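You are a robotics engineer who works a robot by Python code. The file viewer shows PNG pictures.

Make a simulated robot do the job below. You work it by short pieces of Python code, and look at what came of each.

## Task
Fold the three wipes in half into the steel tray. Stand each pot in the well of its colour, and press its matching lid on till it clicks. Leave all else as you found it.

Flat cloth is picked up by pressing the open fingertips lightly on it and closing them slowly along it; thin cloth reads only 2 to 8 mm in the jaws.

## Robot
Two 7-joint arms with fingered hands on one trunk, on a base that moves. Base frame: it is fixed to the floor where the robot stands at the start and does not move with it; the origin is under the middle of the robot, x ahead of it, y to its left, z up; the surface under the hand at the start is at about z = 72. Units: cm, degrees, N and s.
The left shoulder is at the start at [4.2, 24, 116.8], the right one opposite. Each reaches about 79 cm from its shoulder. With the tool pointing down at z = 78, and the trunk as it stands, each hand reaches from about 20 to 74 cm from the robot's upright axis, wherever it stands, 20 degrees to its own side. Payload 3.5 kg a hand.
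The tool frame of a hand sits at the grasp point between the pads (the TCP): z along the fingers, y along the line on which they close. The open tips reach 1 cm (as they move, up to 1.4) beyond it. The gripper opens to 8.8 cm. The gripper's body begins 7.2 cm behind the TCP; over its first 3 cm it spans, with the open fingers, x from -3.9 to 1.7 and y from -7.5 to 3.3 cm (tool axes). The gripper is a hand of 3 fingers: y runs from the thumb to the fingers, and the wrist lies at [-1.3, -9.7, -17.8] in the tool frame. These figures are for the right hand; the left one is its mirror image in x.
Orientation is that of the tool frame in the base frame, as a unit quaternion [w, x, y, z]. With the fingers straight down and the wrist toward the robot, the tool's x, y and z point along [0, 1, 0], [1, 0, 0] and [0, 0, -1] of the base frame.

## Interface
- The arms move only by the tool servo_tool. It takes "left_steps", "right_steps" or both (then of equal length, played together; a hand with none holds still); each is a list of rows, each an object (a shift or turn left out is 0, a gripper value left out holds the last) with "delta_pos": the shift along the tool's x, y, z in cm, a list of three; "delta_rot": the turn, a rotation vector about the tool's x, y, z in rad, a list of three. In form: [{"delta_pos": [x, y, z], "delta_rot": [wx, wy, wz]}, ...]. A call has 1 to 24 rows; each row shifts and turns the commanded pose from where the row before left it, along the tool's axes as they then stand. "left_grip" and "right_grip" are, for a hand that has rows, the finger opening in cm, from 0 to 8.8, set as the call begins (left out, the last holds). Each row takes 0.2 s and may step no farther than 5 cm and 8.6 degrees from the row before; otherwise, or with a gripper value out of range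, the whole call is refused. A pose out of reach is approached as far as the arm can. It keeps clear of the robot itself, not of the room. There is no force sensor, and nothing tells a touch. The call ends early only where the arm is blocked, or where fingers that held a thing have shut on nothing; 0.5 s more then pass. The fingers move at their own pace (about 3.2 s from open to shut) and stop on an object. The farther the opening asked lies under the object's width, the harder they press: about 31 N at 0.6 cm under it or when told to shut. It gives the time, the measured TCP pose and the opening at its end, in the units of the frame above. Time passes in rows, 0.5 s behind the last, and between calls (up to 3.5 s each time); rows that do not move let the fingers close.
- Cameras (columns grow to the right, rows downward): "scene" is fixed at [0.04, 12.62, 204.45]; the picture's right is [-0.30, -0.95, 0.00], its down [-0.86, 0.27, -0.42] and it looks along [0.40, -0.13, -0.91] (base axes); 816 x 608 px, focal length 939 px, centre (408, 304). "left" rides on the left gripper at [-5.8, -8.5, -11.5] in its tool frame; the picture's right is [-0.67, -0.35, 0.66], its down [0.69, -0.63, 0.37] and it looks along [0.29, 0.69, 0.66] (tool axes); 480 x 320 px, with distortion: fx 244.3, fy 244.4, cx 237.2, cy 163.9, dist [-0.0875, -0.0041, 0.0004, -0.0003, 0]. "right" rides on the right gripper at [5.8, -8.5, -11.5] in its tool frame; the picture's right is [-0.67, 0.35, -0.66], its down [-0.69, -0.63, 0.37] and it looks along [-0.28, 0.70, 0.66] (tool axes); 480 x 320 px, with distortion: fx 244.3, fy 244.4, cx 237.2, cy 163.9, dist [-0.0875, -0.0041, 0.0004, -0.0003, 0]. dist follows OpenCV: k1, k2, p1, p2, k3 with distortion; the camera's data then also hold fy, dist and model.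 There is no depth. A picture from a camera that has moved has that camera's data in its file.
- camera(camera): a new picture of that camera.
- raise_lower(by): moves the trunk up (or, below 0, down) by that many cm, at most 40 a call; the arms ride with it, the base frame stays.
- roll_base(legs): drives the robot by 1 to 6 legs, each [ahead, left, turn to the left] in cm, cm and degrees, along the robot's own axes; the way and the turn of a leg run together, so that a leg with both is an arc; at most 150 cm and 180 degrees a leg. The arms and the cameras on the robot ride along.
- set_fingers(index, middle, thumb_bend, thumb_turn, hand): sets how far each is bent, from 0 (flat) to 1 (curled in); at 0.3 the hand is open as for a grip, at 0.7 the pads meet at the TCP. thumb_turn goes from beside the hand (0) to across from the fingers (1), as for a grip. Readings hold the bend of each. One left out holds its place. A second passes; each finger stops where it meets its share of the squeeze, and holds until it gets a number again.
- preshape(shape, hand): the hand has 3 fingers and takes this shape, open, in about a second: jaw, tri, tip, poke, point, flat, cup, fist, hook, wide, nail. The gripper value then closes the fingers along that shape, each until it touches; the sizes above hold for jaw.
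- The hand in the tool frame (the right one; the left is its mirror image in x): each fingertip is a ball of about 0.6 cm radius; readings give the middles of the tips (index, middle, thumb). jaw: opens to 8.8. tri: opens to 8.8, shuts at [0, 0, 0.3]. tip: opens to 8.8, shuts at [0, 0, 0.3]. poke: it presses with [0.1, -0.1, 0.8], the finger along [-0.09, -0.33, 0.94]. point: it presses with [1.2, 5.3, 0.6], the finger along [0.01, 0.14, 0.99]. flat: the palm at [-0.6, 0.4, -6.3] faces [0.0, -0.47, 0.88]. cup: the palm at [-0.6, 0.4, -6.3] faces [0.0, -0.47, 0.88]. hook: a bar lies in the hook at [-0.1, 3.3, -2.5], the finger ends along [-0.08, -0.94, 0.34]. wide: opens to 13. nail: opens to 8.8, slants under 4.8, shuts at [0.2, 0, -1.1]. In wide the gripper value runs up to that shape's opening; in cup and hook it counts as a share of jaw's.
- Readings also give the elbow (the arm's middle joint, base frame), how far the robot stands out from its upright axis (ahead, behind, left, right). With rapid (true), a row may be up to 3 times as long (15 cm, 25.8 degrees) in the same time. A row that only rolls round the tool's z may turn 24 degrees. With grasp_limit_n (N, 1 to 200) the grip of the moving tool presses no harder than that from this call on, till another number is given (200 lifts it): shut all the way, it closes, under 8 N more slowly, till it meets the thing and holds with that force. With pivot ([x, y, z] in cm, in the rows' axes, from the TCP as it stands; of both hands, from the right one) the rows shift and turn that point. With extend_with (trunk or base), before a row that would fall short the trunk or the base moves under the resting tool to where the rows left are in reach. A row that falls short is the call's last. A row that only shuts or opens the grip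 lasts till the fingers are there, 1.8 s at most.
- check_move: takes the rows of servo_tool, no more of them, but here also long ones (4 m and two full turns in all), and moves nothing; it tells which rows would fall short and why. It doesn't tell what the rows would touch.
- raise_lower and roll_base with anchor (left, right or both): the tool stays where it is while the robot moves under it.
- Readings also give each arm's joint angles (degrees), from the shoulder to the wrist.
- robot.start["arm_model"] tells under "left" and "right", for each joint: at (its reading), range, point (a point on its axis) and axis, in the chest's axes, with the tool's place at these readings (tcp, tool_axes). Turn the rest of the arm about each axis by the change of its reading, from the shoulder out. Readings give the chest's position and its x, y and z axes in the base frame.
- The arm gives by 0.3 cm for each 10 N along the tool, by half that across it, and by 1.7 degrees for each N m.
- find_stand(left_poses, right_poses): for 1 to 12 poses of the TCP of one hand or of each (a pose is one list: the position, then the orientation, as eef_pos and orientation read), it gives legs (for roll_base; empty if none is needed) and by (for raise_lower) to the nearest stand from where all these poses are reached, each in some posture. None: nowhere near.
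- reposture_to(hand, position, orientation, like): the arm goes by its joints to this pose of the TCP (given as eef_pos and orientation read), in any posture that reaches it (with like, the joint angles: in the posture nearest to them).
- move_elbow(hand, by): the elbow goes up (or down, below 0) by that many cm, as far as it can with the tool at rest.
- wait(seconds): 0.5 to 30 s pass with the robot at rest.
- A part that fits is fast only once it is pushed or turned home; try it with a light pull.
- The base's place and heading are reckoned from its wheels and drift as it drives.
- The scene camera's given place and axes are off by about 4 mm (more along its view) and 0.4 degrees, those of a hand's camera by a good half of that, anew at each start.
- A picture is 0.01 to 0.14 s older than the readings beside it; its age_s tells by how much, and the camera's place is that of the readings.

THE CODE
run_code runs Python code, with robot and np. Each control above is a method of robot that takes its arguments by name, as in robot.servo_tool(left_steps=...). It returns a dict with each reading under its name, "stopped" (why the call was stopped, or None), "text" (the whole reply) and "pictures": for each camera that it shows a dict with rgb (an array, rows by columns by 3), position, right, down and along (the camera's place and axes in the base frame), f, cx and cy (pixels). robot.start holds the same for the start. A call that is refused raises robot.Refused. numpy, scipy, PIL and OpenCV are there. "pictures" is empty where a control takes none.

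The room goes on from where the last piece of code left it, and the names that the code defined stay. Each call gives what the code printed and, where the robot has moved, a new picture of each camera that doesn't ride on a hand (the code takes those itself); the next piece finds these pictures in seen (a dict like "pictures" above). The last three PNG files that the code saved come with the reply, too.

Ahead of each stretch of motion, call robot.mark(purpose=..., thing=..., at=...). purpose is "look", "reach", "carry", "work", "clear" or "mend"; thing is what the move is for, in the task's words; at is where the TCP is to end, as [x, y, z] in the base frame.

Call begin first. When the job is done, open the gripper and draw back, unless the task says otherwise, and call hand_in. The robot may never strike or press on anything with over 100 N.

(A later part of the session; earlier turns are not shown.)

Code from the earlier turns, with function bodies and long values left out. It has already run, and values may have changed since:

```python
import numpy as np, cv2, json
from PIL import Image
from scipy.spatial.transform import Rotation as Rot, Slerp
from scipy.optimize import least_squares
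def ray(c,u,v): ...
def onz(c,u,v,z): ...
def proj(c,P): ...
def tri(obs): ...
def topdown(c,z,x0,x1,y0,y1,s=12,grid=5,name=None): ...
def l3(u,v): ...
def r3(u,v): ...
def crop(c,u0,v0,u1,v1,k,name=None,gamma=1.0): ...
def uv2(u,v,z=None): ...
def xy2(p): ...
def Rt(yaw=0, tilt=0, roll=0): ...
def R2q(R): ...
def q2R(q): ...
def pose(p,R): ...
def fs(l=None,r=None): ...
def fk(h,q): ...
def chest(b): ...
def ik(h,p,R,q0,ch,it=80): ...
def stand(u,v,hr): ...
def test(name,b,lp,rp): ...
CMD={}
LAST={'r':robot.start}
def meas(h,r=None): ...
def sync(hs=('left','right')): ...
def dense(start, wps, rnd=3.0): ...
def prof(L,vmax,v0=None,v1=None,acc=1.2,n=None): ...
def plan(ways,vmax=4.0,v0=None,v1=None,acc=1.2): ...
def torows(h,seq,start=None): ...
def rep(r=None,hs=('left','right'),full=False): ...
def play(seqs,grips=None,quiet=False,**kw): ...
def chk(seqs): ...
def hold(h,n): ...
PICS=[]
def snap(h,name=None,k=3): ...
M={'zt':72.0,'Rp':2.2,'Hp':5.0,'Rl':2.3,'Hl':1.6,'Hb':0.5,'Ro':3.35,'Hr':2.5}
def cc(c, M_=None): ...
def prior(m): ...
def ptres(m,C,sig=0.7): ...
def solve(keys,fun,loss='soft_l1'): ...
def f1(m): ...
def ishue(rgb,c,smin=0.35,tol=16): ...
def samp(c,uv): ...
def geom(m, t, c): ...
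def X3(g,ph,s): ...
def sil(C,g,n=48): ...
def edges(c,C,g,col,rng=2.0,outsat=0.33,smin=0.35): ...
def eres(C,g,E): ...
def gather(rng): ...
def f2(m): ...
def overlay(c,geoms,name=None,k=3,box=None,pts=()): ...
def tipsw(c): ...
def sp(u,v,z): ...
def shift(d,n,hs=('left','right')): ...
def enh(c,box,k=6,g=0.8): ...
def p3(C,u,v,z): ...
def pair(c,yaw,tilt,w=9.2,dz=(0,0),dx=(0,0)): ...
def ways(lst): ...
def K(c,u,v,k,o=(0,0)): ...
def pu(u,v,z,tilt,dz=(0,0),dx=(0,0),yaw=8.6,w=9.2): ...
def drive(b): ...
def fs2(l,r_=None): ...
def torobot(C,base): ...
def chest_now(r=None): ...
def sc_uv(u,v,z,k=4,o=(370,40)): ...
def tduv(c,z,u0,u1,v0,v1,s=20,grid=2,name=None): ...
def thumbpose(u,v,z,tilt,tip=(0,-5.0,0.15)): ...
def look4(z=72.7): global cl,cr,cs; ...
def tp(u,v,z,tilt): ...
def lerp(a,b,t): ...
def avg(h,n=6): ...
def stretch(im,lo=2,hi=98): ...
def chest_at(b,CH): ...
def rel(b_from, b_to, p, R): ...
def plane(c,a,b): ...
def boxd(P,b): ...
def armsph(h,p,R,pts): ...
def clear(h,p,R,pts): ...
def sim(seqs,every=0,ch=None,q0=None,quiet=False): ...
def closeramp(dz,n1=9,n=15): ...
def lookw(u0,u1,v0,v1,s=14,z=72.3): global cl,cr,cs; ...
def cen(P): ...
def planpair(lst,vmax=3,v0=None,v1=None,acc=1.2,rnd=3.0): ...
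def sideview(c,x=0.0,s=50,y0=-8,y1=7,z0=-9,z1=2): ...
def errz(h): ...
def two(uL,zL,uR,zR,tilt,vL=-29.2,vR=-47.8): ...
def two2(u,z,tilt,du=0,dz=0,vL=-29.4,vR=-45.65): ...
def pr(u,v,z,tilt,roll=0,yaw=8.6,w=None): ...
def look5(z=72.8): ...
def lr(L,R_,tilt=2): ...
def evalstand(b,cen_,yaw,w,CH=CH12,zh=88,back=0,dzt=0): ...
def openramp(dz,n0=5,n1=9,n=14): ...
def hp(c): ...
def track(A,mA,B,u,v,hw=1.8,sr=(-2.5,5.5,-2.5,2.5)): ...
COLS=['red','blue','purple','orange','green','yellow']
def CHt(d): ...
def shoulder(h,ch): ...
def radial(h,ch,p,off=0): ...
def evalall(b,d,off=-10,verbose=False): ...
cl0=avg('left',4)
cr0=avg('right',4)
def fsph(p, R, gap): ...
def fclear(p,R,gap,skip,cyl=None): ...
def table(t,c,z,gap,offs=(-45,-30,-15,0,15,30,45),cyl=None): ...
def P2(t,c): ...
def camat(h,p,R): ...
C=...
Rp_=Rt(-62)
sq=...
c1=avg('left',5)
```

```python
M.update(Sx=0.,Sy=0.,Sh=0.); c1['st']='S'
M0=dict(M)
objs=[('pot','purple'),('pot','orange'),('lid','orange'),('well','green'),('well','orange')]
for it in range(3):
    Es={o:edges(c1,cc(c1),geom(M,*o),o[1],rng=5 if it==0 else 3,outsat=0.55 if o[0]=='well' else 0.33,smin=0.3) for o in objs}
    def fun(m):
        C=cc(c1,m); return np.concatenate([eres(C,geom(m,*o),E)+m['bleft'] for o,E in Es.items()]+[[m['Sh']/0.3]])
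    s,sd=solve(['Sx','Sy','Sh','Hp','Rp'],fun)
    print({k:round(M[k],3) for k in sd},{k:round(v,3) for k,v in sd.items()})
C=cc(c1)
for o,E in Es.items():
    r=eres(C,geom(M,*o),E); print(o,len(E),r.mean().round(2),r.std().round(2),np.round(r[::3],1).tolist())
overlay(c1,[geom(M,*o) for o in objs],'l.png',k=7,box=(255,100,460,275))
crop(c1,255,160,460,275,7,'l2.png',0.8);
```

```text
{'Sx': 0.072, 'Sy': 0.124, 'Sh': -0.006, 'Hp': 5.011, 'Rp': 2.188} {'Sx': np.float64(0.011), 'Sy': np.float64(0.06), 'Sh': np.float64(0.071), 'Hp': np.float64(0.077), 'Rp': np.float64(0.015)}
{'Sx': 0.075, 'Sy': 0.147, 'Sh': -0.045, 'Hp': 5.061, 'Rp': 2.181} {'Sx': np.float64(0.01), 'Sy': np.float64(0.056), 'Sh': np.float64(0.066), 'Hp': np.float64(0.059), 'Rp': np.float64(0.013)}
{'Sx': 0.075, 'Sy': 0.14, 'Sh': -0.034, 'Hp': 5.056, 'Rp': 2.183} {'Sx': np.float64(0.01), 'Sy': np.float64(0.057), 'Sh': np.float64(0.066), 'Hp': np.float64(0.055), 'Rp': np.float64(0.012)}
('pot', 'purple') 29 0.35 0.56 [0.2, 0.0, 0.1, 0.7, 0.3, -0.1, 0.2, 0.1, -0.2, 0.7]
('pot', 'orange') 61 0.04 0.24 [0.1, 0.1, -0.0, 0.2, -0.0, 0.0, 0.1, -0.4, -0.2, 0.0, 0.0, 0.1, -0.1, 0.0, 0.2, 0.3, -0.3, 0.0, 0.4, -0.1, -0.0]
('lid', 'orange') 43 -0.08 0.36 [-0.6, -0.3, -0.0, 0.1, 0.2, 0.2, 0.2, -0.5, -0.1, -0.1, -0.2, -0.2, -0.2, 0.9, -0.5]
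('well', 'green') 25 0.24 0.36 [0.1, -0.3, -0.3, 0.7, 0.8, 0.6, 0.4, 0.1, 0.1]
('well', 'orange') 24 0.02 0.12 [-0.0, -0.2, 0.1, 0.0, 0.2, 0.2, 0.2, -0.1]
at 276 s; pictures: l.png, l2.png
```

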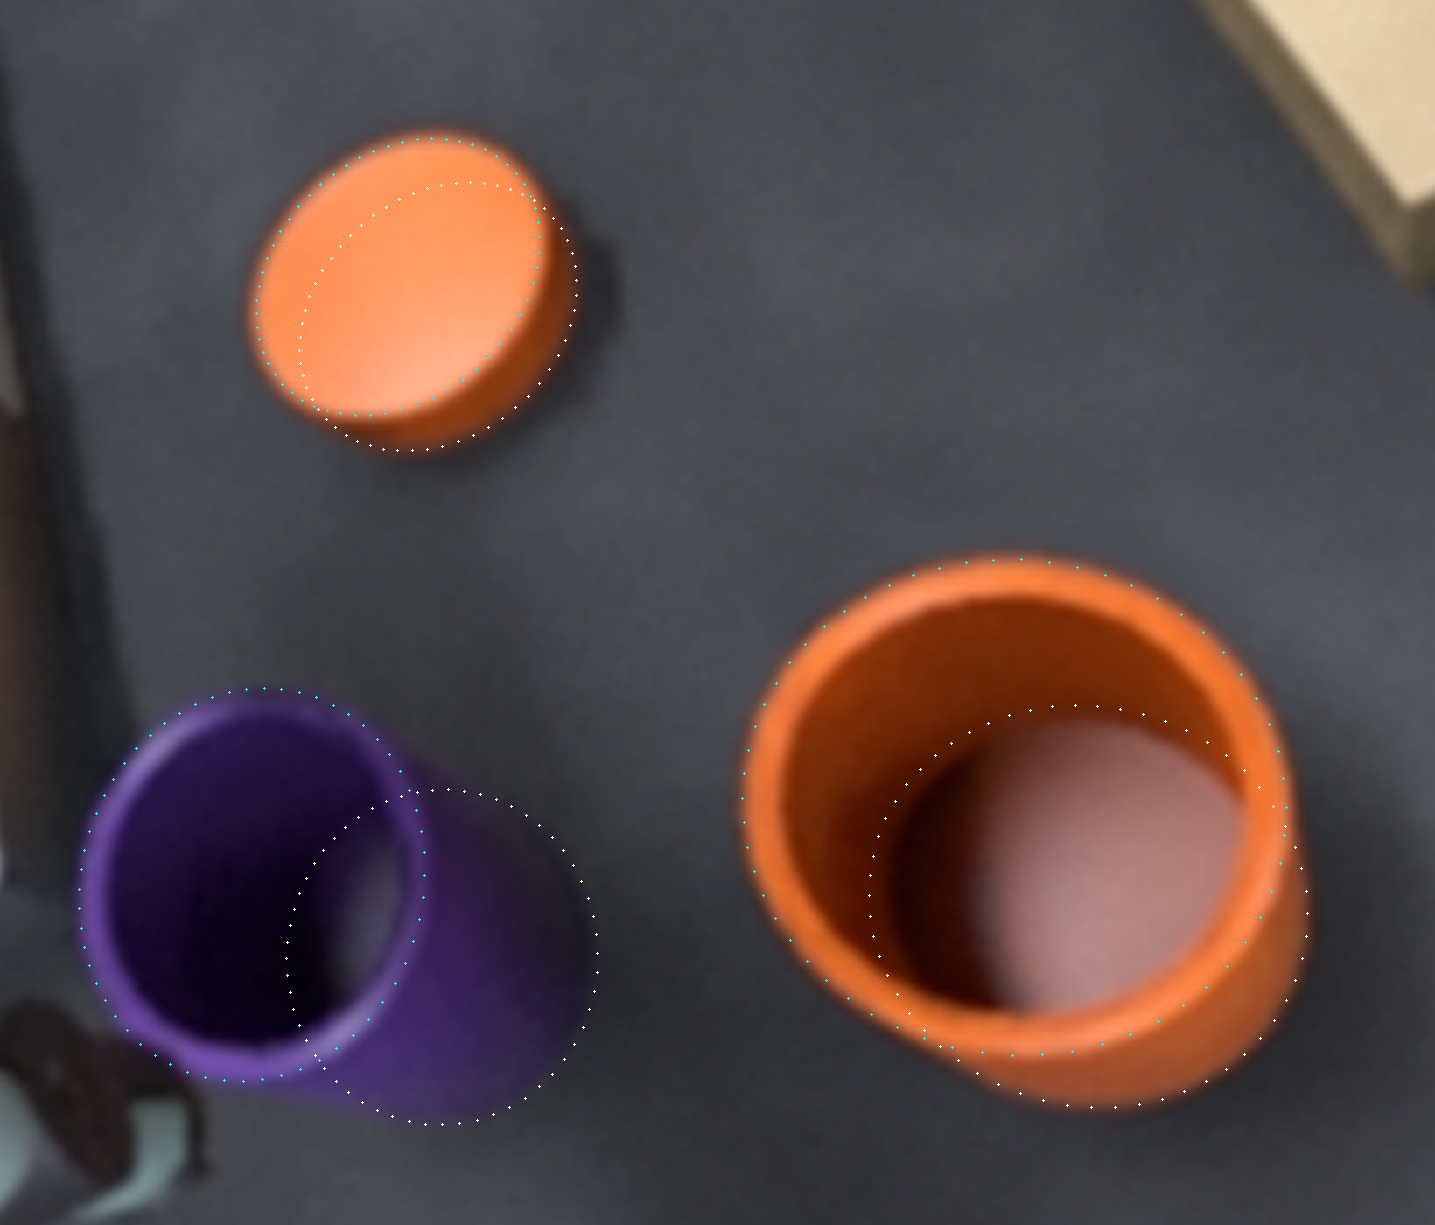

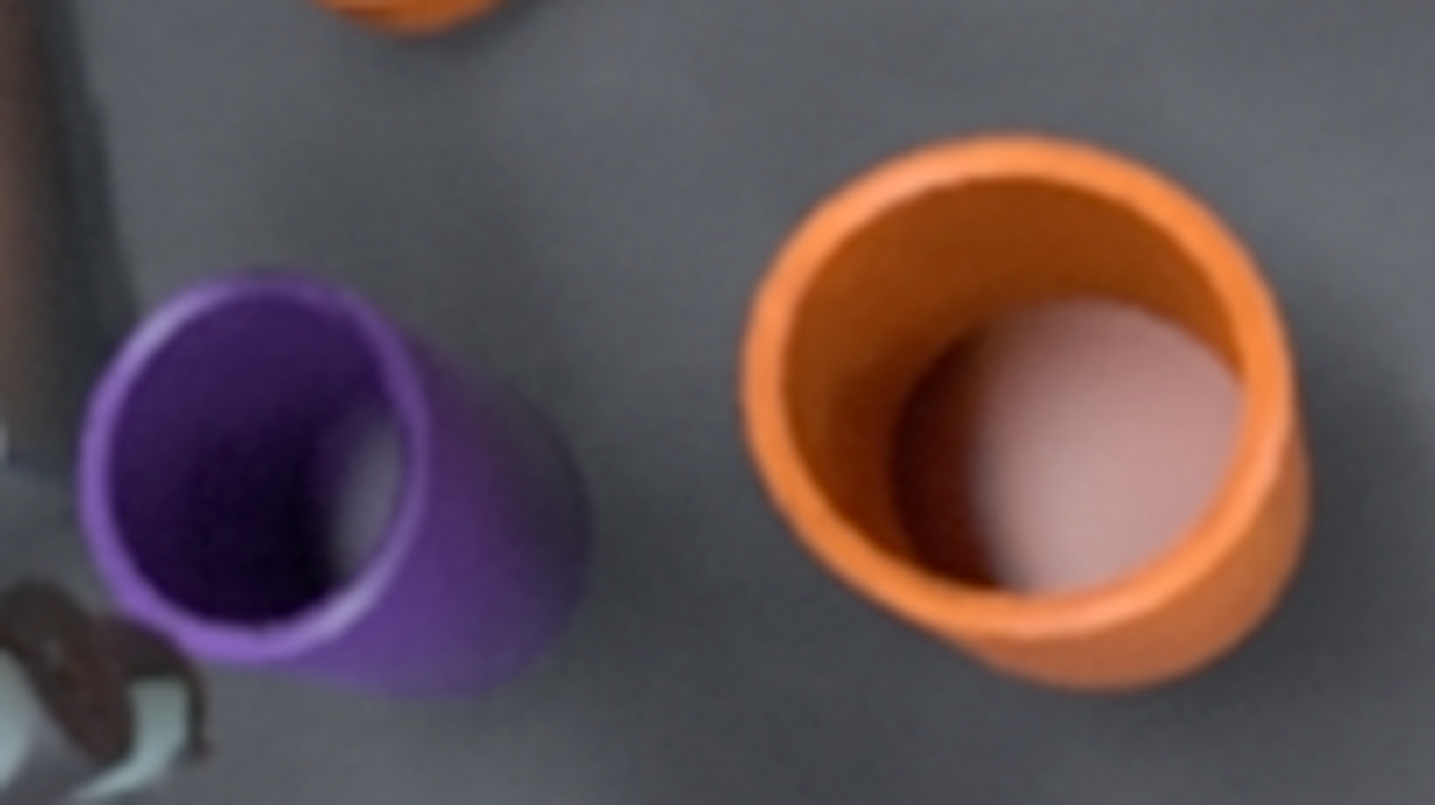

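```python
BASE=np.array([3.04,-15.34])
def toodo(p):
    p=np.array(p,float); a=-np.radians(M['Sh']); d=p[:2]-[M['Sx'],M['Sy']]-BASE
    return BASE+np.array([[np.cos(a),-np.sin(a)],[np.sin(a),np.cos(a)]])@d
def locate(c,t,col,quiet=False,r0=5):
    c['st']='S'; k=t+col; old=P2(t,col)
    for it in range(3):
        E=edges(c,cc(c),geom(M,t,col),col,rng=r0 if it==0 else 2.5,outsat=0.55 if t=='well' else 0.33,smin=0.3)
        s,sd=solve([k+'x',k+'y'],lambda m: eres(cc(c,m),geom(m,t,col),E)+m['bleft'])
    r=eres(cc(c),geom(M,t,col),E)
    if not quiet: print(k,'n',len(E),'res %.2f+-%.2f'%(r.mean(),r.std()),'moved',(P2(t,col)-old).round(2),'odo',toodo(P2(t,col)).round(2))
    return toodo(P2(t,col))
GC=np.array([0.2,0.03,0.])   # where a held round thing centres, in the left tool frame
def over(xy,z,R,gc=None):
    gc=GC if gc is None else gc
    return np.r_[xy,z]-R@np.r_[gc[:2],0]
xy=locate(c1,'pot','purple'); locate(c1,'pot','orange'); locate(c1,'lid','orange')
p=over(xy,76.05,Rp_)
print(p.round(2),fclear(p,Rp_,5.9,[('pot','purple')]))
sq=plan({'left':[(p,Rp_)]},vmax=2.0,v0=1.2,v1=0.5)
play(sq)
c2=avg('left',4); c2['st']='S'
overlay(c2,[geom(M,'pot','purple')],'l.png',k=4,box=(130,80,400,320))
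```

```text
potpurple n 37 res 0.44+-0.49 moved [0.01 0.02] odo [ 61.13 -12.54]
potorange n 62 res 0.05+-0.21 moved [-0.01 -0.  ] odo [ 53.56 -11.89]
lidorange n 43 res -0.09+-0.27 moved [ 0.01 -0.03] odo [ 59.6 -21.8]
[ 60.94 -12.61  76.05] (1.4, 'tray')
L pos [ 60.9  -12.6   76.03] err [-0.04  0.01 -0.02] rot [-0.2  0.3 -0.1] gap 5.9 elb [32.3, 10.5, 91.4]
  t 277.9 stopped None base [3.04, -15.34, -21.3] chest [3.99, -15.24, 117.25]
at 278 s; pictures: scene, l.png
```

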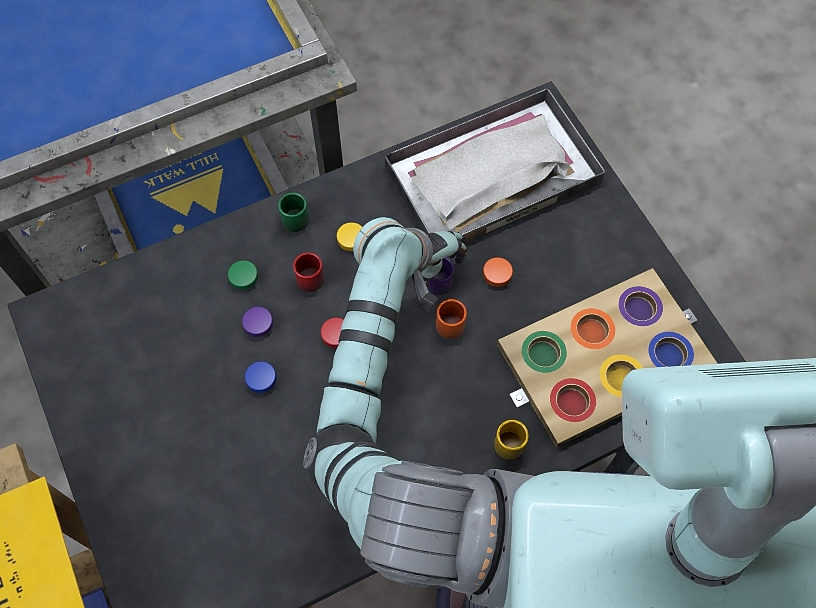

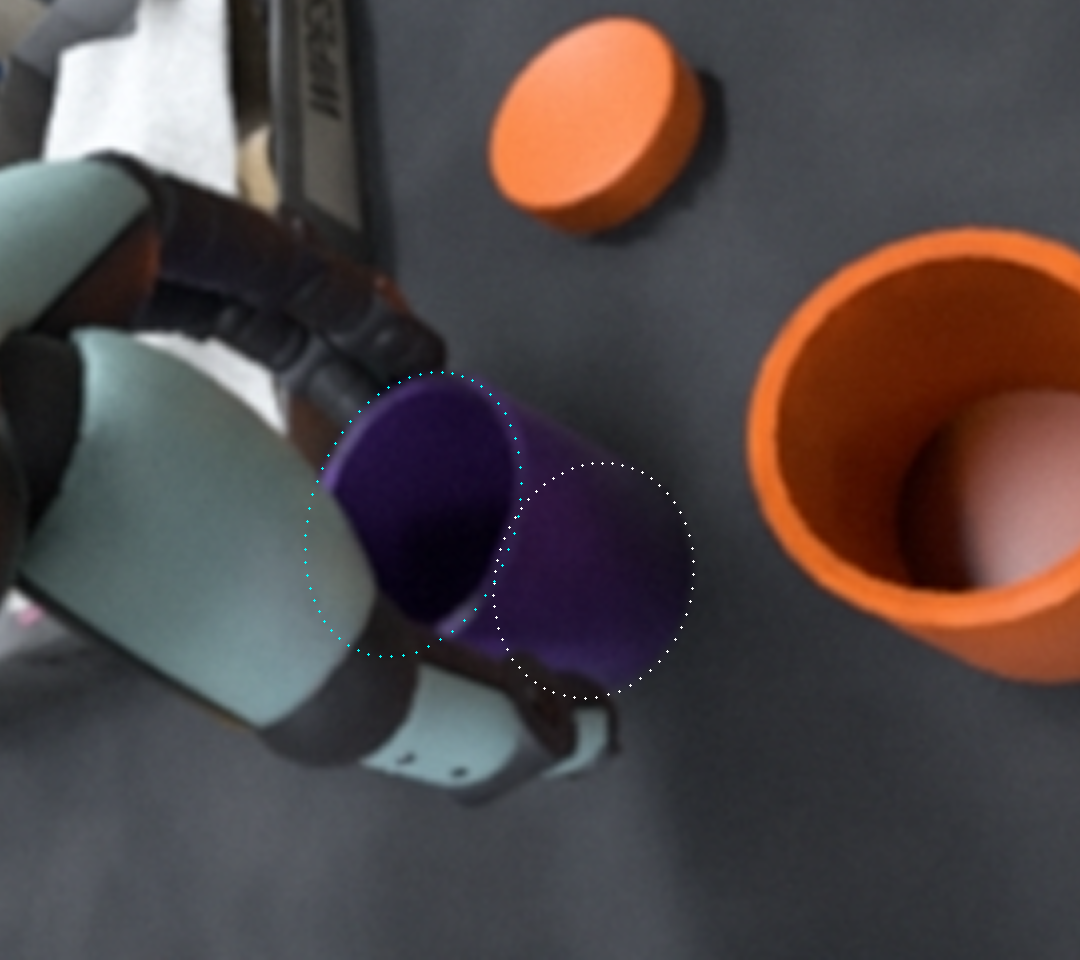

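```python
def grip(g,lim=None):
    a=dict(left_steps=[{'delta_pos':[0,0,0],'delta_rot':[0,0,0]}],left_grip=g)
    if lim: a['grasp_limit_n']=lim
    r=robot.servo_tool(**a); LAST['r']=r
    if r['stopped']: print('STOPPED',r['text'])
    return r
r=grip(3.4,16); rep(hs=('left',),full=True); print(r['text'][:600])
c3=avg('left',4); c3['st']='S'
overlay(c3,[geom(M,'pot','purple')],'l.png',k=4,box=(130,80,400,320))
```

```text
L pos [ 60.88 -12.63  76.04] err [-0.06 -0.02 -0.01] rot [-0.2  0.3 -0.1] gap 3.64 elb [32.3, 10.5, 91.4] q [24.9, 22.6, -4.7, 84.8, 67.0, -81.6, -9.4] tips [[-0.55, 2.38, 0.3], [1.01, 2.45, 0.31], [0.05, -2.4, 0.24]] bend [0.53, 0.53, 0.55, 1.0]
  t 279.2 stopped None base [3.04, -15.34, -21.3] chest [4.0, -15.24, 117.24]
clock: 279.2
left_eef_pos: [60.88, -12.63, 76.04]
left_orientation: [0.001, 0.971, 0.241, -0.003]
left_finger_gap: 3.64
left_shape: jaw
left_bend: [0.53, 0.53, 0.55, 1.0]
left_fingertips: [[-0.55, 2.38, 0.3], [1.01, 2.45, 0.31], [0.05, -2.4, 0.24]]
left_joint angles: [24.9, 22.6, -4.7, 84.8, 67.0, -81.6, -9.4]
left_elbow: [32.3, 10.5, 91.4]
right_eef_pos: [38.01, -64.02, 94.0]
right_orientation: [0.072, 0.839, 0.538, 0.048]
right_finger_gap: 3.8
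right_shape: jaw
right_bend: [0.52, 0.52, 0.53, 1.0]
right_fingertips: [[0.52, 2.45, 0.34], [-0.88, 2.5, 0.3], [0.0, -2.66, 0.33]]
right_joint angles:
at 279 s; pictures: scene, l.png
```

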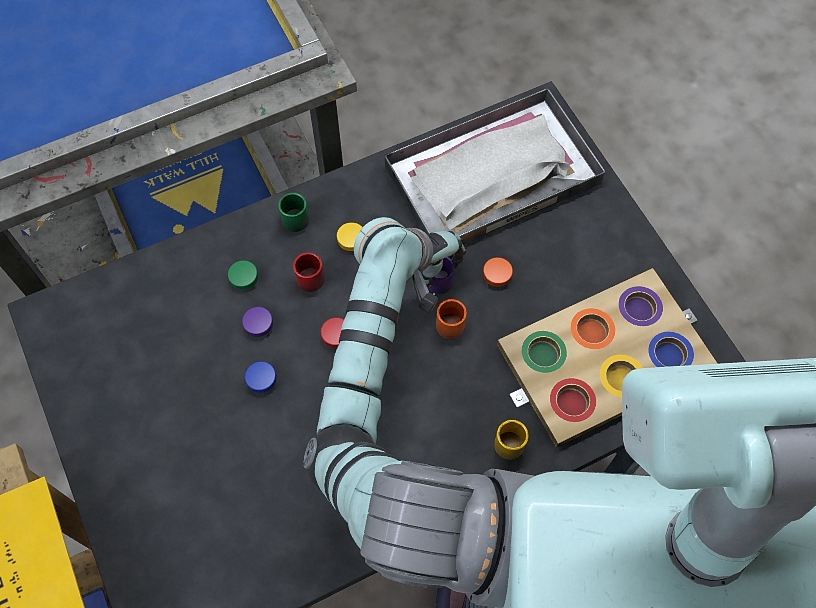

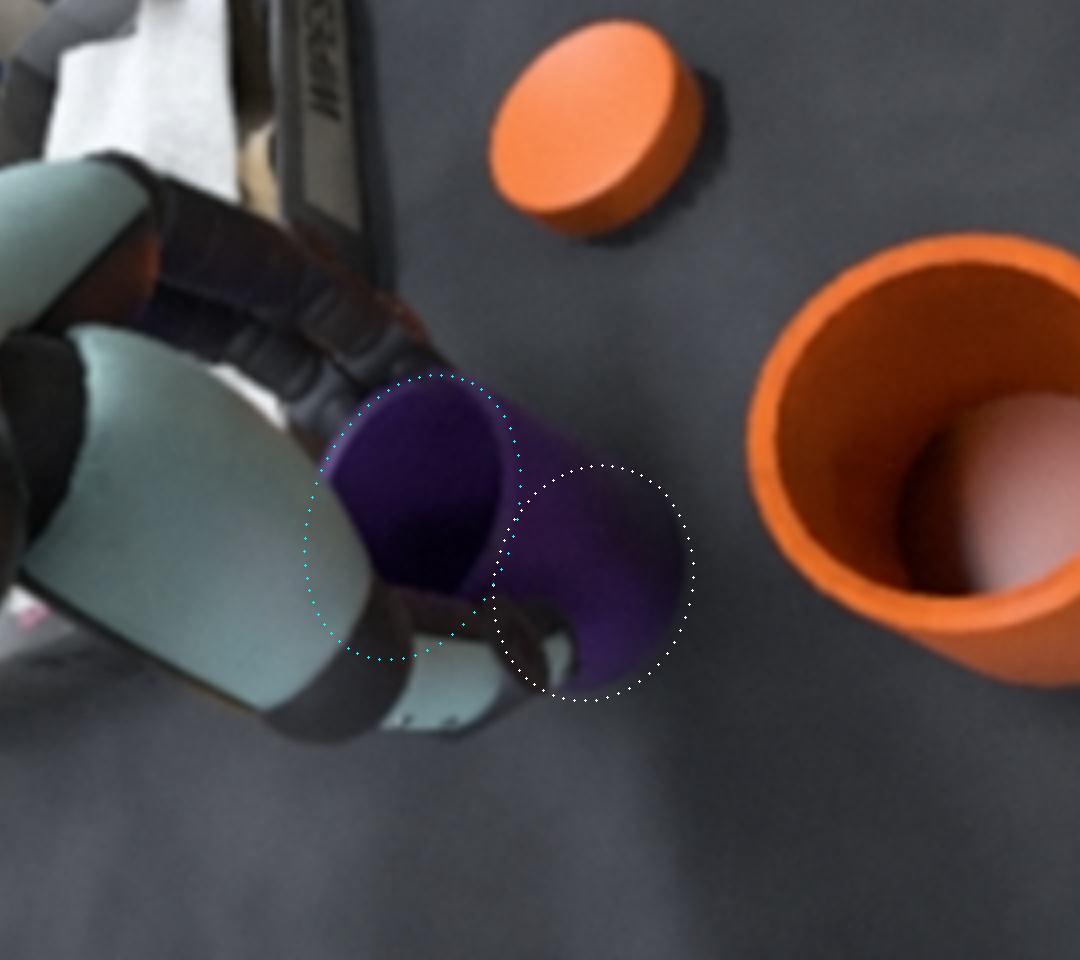

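```python
w=toodo(P2('well','purple')); p0=CMD['left'][0]; Rw=Rt(-60)
robot.mark(purpose='carry',thing='purple pot',at=over(w,76.1,Rw).round(1).tolist())
sq=plan({'left':[(p0+[0,0,6.5],Rp_,3),(over(w,82.5,Rw),Rw,3),(over(w,79.8,Rw),Rw)]},vmax=4.0,v0=0.8,v1=0.6)
print(len(sq['left'])); sim(sq)
play(sq,grips={'left':2.8}); rep(hs=('left',),full=True)
c4=avg('left',5); c4['st']='S'
overlay(c4,[geom(M,'well',c) for c in COLS],'l.png',k=4,box=(130,20,480,320))
```

```text
14
left max err 0.01 clear (6.1, 'body/potpurple', 0) q end [ 38.  -4. -30.  80.  34. -82.  28.] elb [ 29. -11.  92.]
L pos [ 46.67 -40.49  79.81] err [-0.06 -0.09  0.01] rot [-0.1 -0.   0.3] gap 3.58 elb [37.3, -3.1, 95.9]
  t 282.5 stopped None base [3.04, -15.34, -21.3] chest [3.98, -15.36, 117.24]
L pos [ 46.67 -40.49  79.81] err [-0.06 -0.09  0.01] rot [-0.1 -0.   0.3] gap 3.58 elb [37.3, -3.1, 95.9] q [49.1, 9.9, -50.1, 81.3, 45.1, -75.6, 46.5] tips [[-0.55, 2.38, 0.3], [1.01, 2.45, 0.31], [0.05, -2.4, 0.24]] bend [0.54, 0.53, 0.55, 1.0]
  t 282.5 stopped None base [3.04, -15.34, -21.3] chest [3.98, -15.36, 117.24]
at 283 s; pictures: scene, l.png
```

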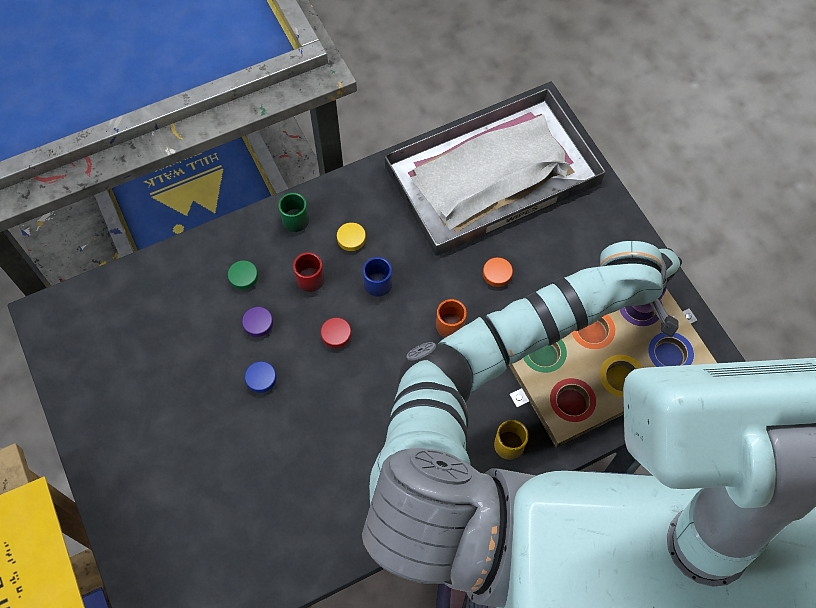

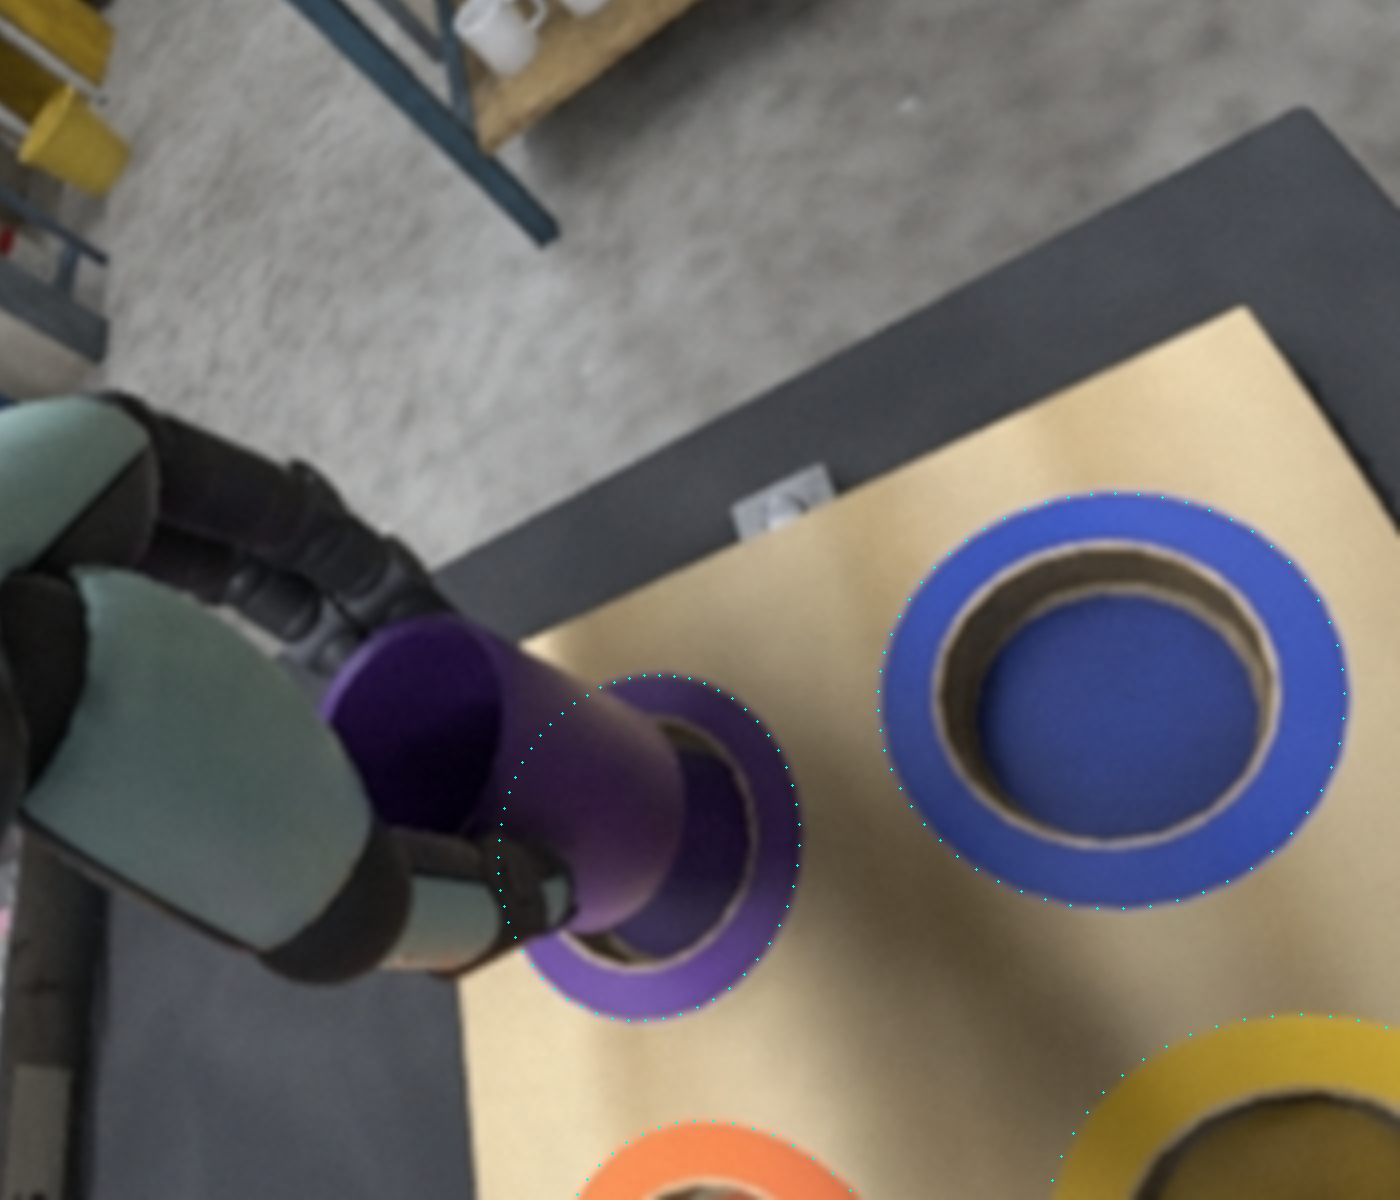

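```python
def circ(cen,r,ph,ax=(0,0)):
    Rr=Rot.from_rotvec([ax[0],ax[1],0]).as_matrix()
    return np.asarray(cen)+ (np.stack([r*np.cos(ph),r*np.sin(ph),0*ph],-1)@Rr.T)
def gedges(c,C,X,T,rng=3,gmin=6):
    # strongest colour step across the projected curve points X (tangents T)
    uv=proj(C,X); t=proj(C,X+0.02*T)-uv; t/=np.linalg.norm(t,axis=1,keepdims=True)+1e-12; N=np.stack([t[:,1],-t[:,0]],-1)
    ts=np.arange(-rng-2.5,rng+2.51,0.25); pr=samp(c,uv[:,None]+ts[None,:,None]*N[:,None]); out=[]
    for j in range(len(X)):
        if not(4<uv[j,0]<475 and 4<uv[j,1]<315): continue
        gr=np.linalg.norm(pr[j,4:]-pr[j,:-4],axis=1); tt=ts[2:-2]; ok=np.abs(tt)<=rng
        k=np.argmax(np.where(ok,gr,0))
        if abs(tt[k])>rng-0.2 or gr[k]<gmin: continue
        w=np.clip(gr[k-4:k+5]-0.5*gr[k],0,None); t0=(w*tt[k-4:k+5]).sum()/w.sum()
        out.append((j,*(uv[j]+t0*N[j]),*N[j],gr[k]))
    return np.array(out).reshape(-1,6)
def cylpts(C,cen,ax,spec):
    # spec rows: (kind, a, r, h): 'c' point at angle a on the circle of radius r, h along the axis; 's' silhouette side a=+-1
    Rr=Rot.from_rotvec([ax[0],ax[1],0]).as_matrix(); d=Rr.T@(np.array(C['position'])-cen); a0=np.arctan2(d[1],d[0]); D=np.hypot(d[0],d[1]); X=[];T=[]
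    for kind,a,r,h in spec:
        if kind=='c': ph=a0+np.radians(a); T.append([-np.sin(ph),np.cos(ph),0])
        else: ph=a0+a*np.arccos(r/D); T.append([0,0,1.])
        X.append([r*np.cos(ph),r*np.sin(ph),h])
    return cen+np.array(X)@Rr.T,np.array(T)@Rr.T
def drawpts(c,C,sets,name,k=8,box=(195,150,335,275),gamma=0.7):
    im=crop(c,*box,k,None,gamma).copy()
    for uv,col in sets:
        for u,v in uv: cv2.circle(im,(int(round((u-box[0]+.5)*k-.5)),int(round((v-box[1]+.5)*k-.5))),2,col,-1)
    Image.fromarray(im).save(name)
C=cc(c4); pT,RT=c4['tool']
def totrue(p):
    p=np.array(p,float); a=np.radians(M['Sh']); d=p[:2]-BASE
    return np.r_[BASE+np.array([[np.cos(a),-np.sin(a)],[np.sin(a),np.cos(a)]])@d+[M['Sx'],M['Sy']],p[2:]]
cen0=totrue(pT+RT@[0.2,0.03,0]); cen0[2]=pT[2]-76.04+M['zt']   # bottom centre
Rp,Hp=M['Rp'],M['Hp']
spec=[('c',a,Rp,0) for a in range(-180,180,10)]+[('c',a,Rp,Hp) for a in range(-180,180,10)]+[('s',s_,Rp,h) for s_ in(1,-1) for h in np.arange(0.3,5,0.4)]
X,T=cylpts(C,cen0,(0,0),spec)
X0,_=cylpts(C,cen0,(0,0),[('c',0,Rp,0),('c',50,Rp,0),('c',0,Rp,Hp),('c',50,Rp,Hp),('s',1,Rp,2.5)])
drawpts(c4,C,[(proj(C,X),(0,255,255)),(proj(C,X0),(255,0,0))],'l.png')
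```

```text
at 283 s; pictures: l.png
```

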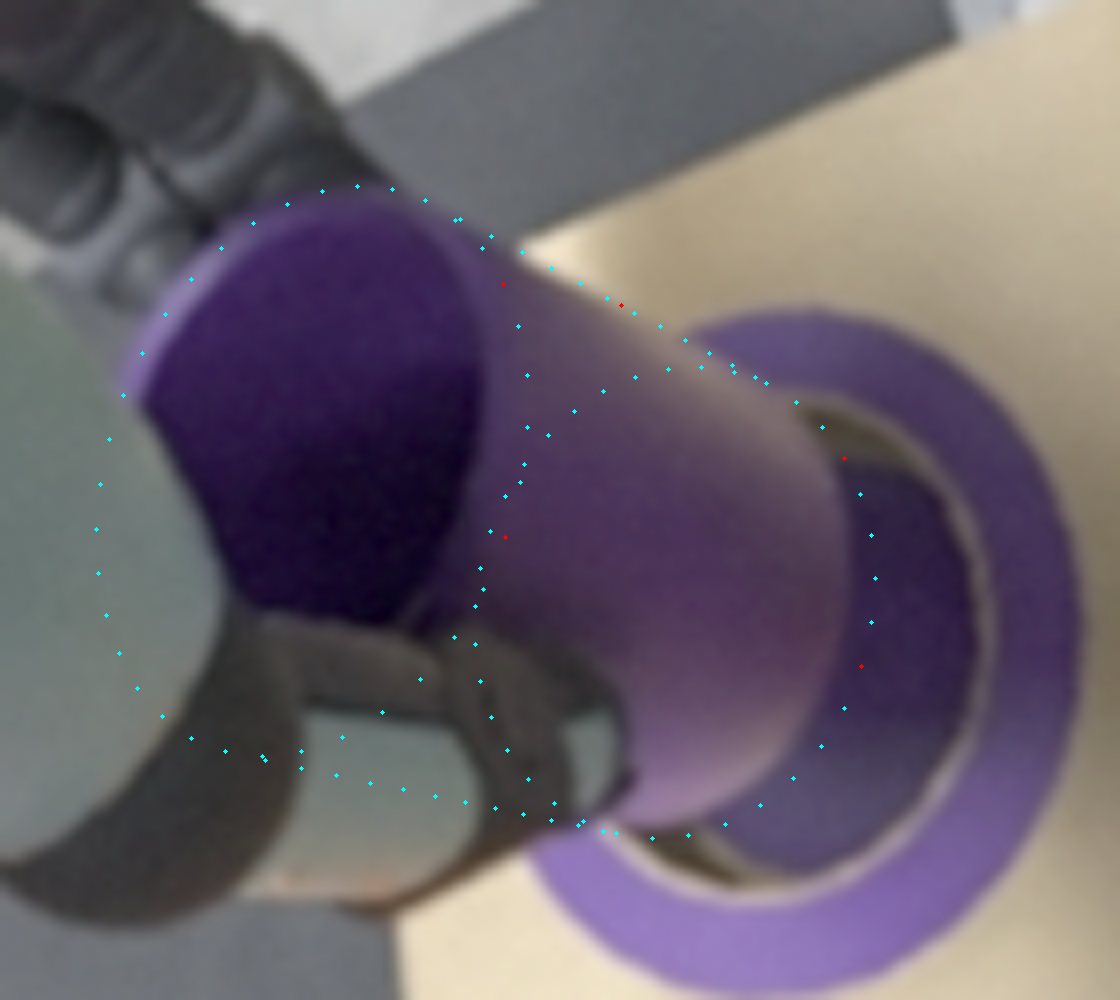

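```python
def potspec(Rp,Hp,Ri,hb,held):
    if held:
        return ([('c',a,Rp,hb) for a in range(-50,75,6)]+[('c',a,Rp,Hp) for a in range(105,185,6)]+[('c',a,Ri,Hp) for a in list(range(-10,185,7))]
              +[('s',1,Rp,h) for h in np.arange(0.5,4.8,0.25)])
    return ([('c',a,Rp,hb) for a in range(-70,75,6)]+[('c',a,Rp,Hp) for a in range(100,265,6)]+[('c',a,Ri,Hp) for a in range(0,360,7)]
              +[('s',s_,Rp,h) for s_ in(1,-1) for h in np.arange(0.5,4.8,0.4)])
def fitcurves(items,x0,rngs=(4,2.5,2),prior=None,gmin=6):
    # items: (picture, function x -> (X,T))
    x=np.array(x0,float)
    for rg in rngs:
        Es=[gedges(c,cc(c),*f(x),rng=rg,gmin=gmin) for c,f in items]; Cs=[cc(c) for c,f in items]
        def res(x,pr=True):
            o=[((proj(C,f(x)[0][E[:,0].astype(int)])-E[:,1:3])*E[:,3:5]).sum(1) for (c,f),C,E in zip(items,Cs,Es)]
            return np.concatenate(o+([prior(x)] if prior and pr else []))
        s=least_squares(res,x,loss='cauchy',f_scale=0.5); x=s.x
    r=res(x,False); sd=np.sqrt(np.diag(np.linalg.pinv(s.jac.T@s.jac)))*0.4
    return x,sd,r,Es
def mk(c,i,held):
    C=cc(c); return (c,lambda x: cylpts(C,np.array([x[4+2*i],x[5+2*i],M['zt']]),(0,0),potspec(*x[:4],held)))
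x,sd,r,Es=fitcurves([mk(c1,0,False),mk(c2,0,False),mk(c1,1,False),mk(c2,1,True)],[2.18,5.05,1.87,0.0,*P2('pot','orange'),*P2('pot','purple')])
print(x.round(3),sd.round(3),len(r),np.median(np.abs(r)).round(2))
SH=x[:4].copy(); pp0=x[6:8].copy()
def heldpot(c,zb,name=None):
    C=cc(c); pT,RT=c['tool']; mid=totrue(pT+RT@[0.2,0.03,0])
    def f(x): 
        ax=x[3:5]; Rr=Rot.from_rotvec([ax[0],ax[1],0]).as_matrix()
        return cylpts(C,np.array([mid[0]+x[0],mid[1]+x[1],zb+x[2]]),ax,potspec(*SH,True))
    x,sd,r,Es=fitcurves([(c,f)],np.zeros(5),prior=lambda x:np.array([x[2]/0.1*0.4,x[3]/0.05*0.4,x[4]/0.05*0.4]))
    bot=np.array([mid[0]+x[0],mid[1]+x[1],zb+x[2]]); axis=Rot.from_rotvec([x[3],x[4],0]).apply([0,0,1])
    print('held: foot offset',x[:3].round(2),'tilt',np.degrees(x[3:]).round(1),'sd',sd[:2].round(2),np.degrees(sd[3:]).round(1),'n',len(r),'med',np.median(np.abs(r)).round(2),
          'foot in tool',(RT.T@(np.r_[toodo(bot),bot[2]]-pT)).round(2),'grip pt',(RT.T@(np.r_[toodo(bot+3.6*axis),bot[2]+3.6]-pT)).round(2))
    if name: drawpts(c,C,[(proj(C,f(x)[0]),(0,255,255)),(Es[0][:,1:3],(255,0,0))],name)
    return bot,axis
heldpot(c2,M['zt']); heldpot(c3,M['zt'],'l2.png'); bot,axis=heldpot(c4,c4['tool'][0][2]-76.04+M['zt'],'l.png')
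for col in('purple','blue','yellow','orange'): locate(c4,'well',col,r0=3)
print('foot - well',(bot[:2]-P2('well','purple')).round(2))
```

```text
[  2.217   4.833   1.89    0.008  53.625 -11.829  61.255 -12.514] [0.005 0.022 0.004 0.034 0.004 0.008 0.016 0.01 ] 422 0.24
held: foot offset [ 0.06 -0.03  0.07] tilt [ 0.6 -0.6] sd [0.02 0.03] [0.4 0.2] n 64 med 0.2 foot in tool [0.26 0.08 3.81] grip pt [0.18 0.1  0.21]
held: foot offset [ 0.22 -0.15  0.02] tilt [0.9 0. ] sd [0.02 0.03] [0.4 0.2] n 60 med 0.26 foot in tool [0.35 0.27 3.88] grip pt [0.3  0.32 0.28]
held: foot offset [ 0.2  -0.1   0.11] tilt [-0.3  0.3] sd [0.02 0.02] [0.3 0.2] n 68 med 0.21 foot in tool [0.32 0.21 3.78] grip pt [0.35 0.21 0.18]
wellpurple n 31 res 0.07+-0.11 moved [-0.05  0.  ] odo [ 46.87 -40.32]
wellblue n 48 res 0.10+-0.12 moved [-0.05  0.01] odo [ 38.45 -41.56]
wellyellow n 12 res 0.09+-0.22 moved [-0.06  0.02] odo [ 37.2  -33.16]
wellorange n 12 res 0.09+-0.11 moved [-0.05  0.02] odo [ 45.62 -31.91]
foot - well [ 0.19 -0.2 ]
at 283 s; pictures: l2.png, l.png
```

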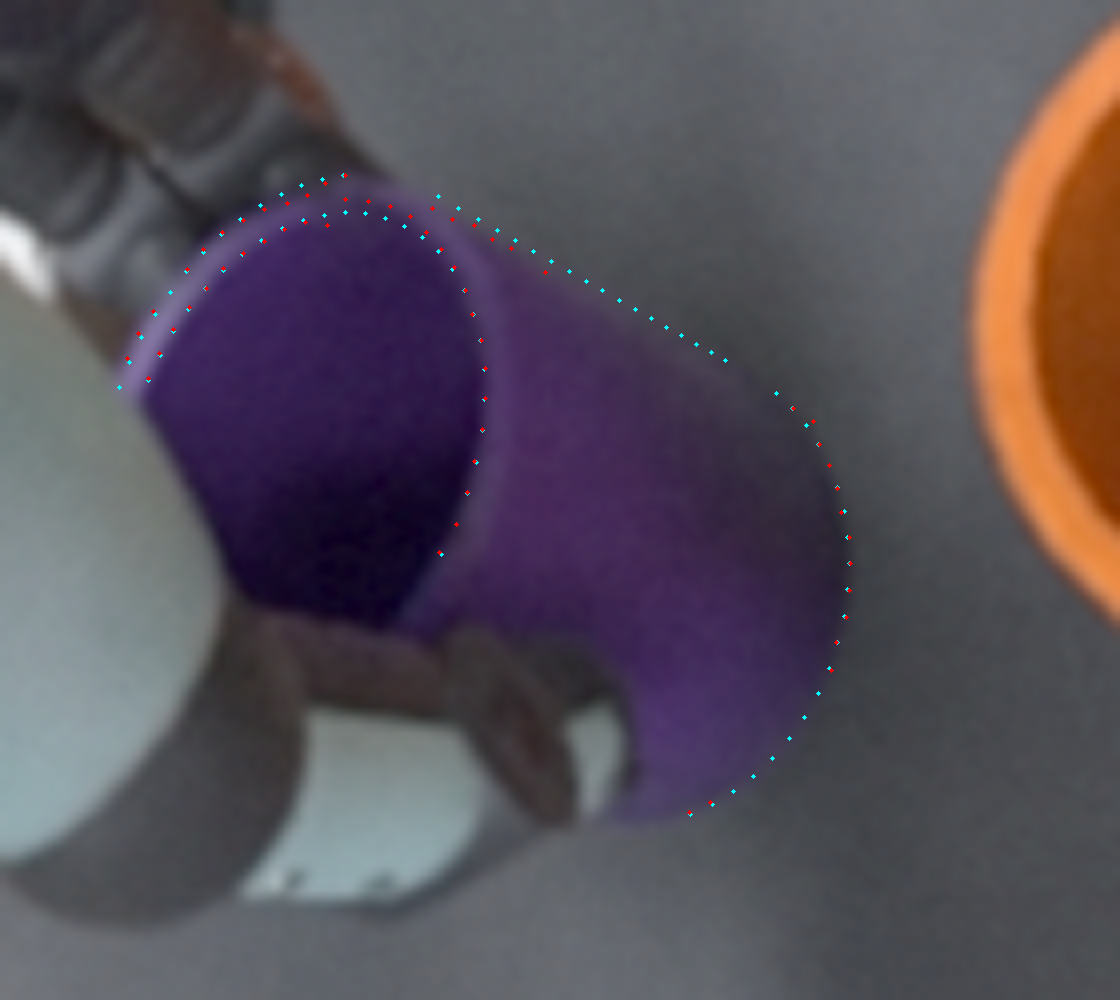

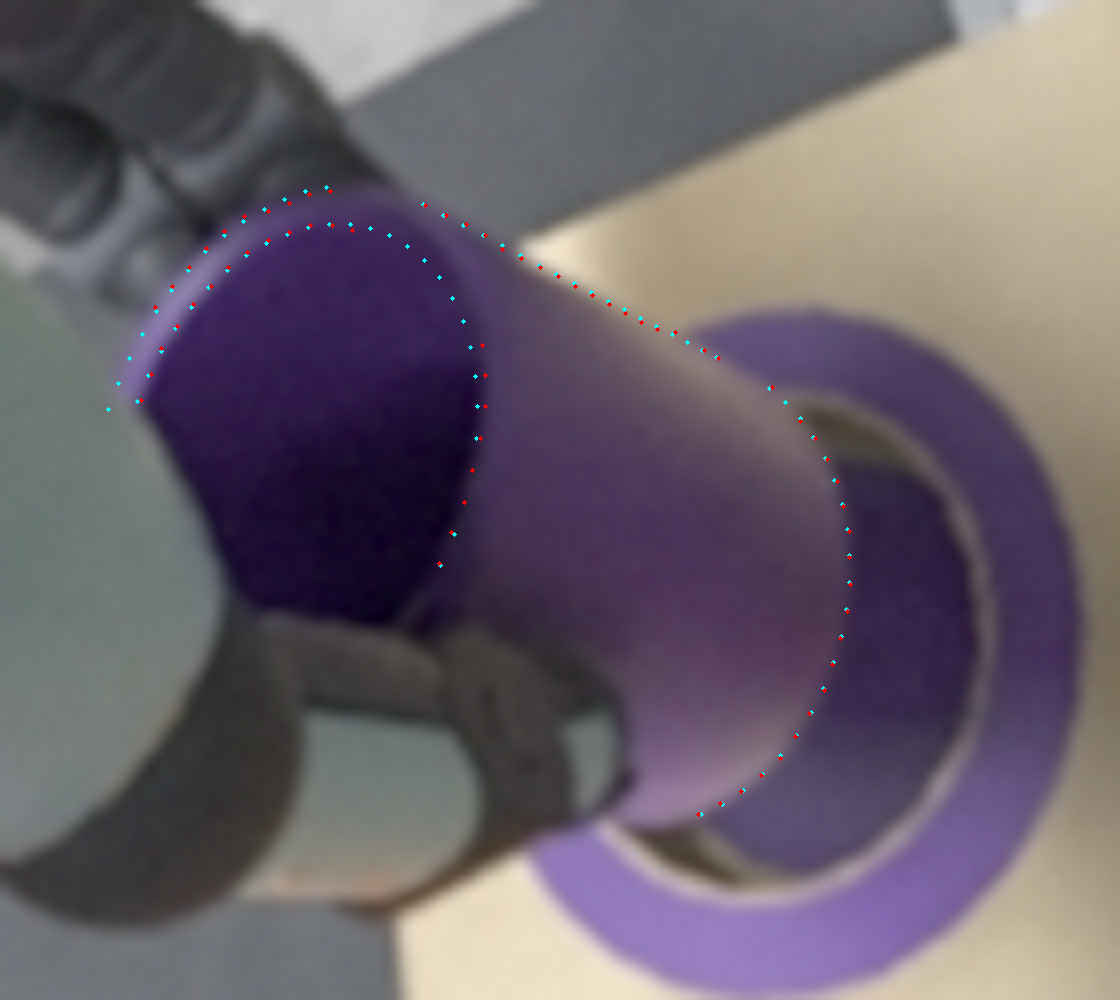

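```python
C=cc(c4); wb=P2('well','blue'); zr=M['zt']+M['Hr']
def f1(x): return cylpts(C,np.r_[wb,zr],(0,0),[('c',a,x[0],0) for a in range(0,360,6)])
def rings(cen,r,z,a=range(0,360,5)): return proj(C,cylpts(C,np.r_[cen,z],(0,0),[('c',q,r,0) for q in a])[0])
# radial colour profiles on the rack top, and down the far wall
for a in (0,90,180,270):
    rr=np.arange(2.1,2.8,0.05); X,_=cylpts(C,np.r_[wb,zr],(0,0),[('c',a,r_,0) for r_ in rr]); print(a,samp(c4,proj(C,X))[:,0].round(0).astype(int).tolist())
print(rr.round(2))
for a in (150,180,210):
    hh=-np.arange(0,2.8,0.1); X,_=cylpts(C,np.r_[wb,zr],(0,0),[('c',a,2.4,h) for h in hh]); print(a,samp(c4,proj(C,X))[:,0].round(0).astype(int).tolist())
drawpts(c4,C,[(rings(wb,2.4,zr),(255,0,0)),(rings(wb,2.4,zr-1.5),(0,255,0))],'l.png',k=9,box=(345,135,475,255))
```

```text
0 [50, 50, 49, 50, 58, 79, 107, 117, 105, 80, 63, 58, 57, 57]
90 [121, 107, 93, 88, 98, 128, 154, 157, 131, 95, 76, 72, 71, 69]
180 [64, 65, 70, 80, 104, 130, 151, 153, 138, 111, 85, 71, 64, 62]
270 [40, 44, 47, 51, 60, 77, 90, 93, 84, 69, 60, 55, 53, 53]
[2.1  2.15 2.2  2.25 2.3  2.35 2.4  2.45 2.5  2.55 2.6  2.65 2.7  2.75]
150 [156, 136, 114, 90, 79, 71, 71, 70, 70, 69, 69, 68, 68, 69, 71, 80, 89, 100, 109, 111, 111, 102, 92, 80, 69, 62, 56, 53]
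180 [151, 131, 107, 85, 72, 66, 65, 63, 62, 61, 59, 57, 57, 57, 61, 66, 74, 82, 86, 86, 80, 71, 60, 49, 42, 39, 38, 39]
210 [136, 113, 88, 66, 58, 54, 52, 51, 50, 50, 50, 50, 50, 49, 48, 48, 48, 48, 49, 49, 47, 42, 36, 30, 27, 25, 25, 26]
at 283 s; pictures: l.png
```

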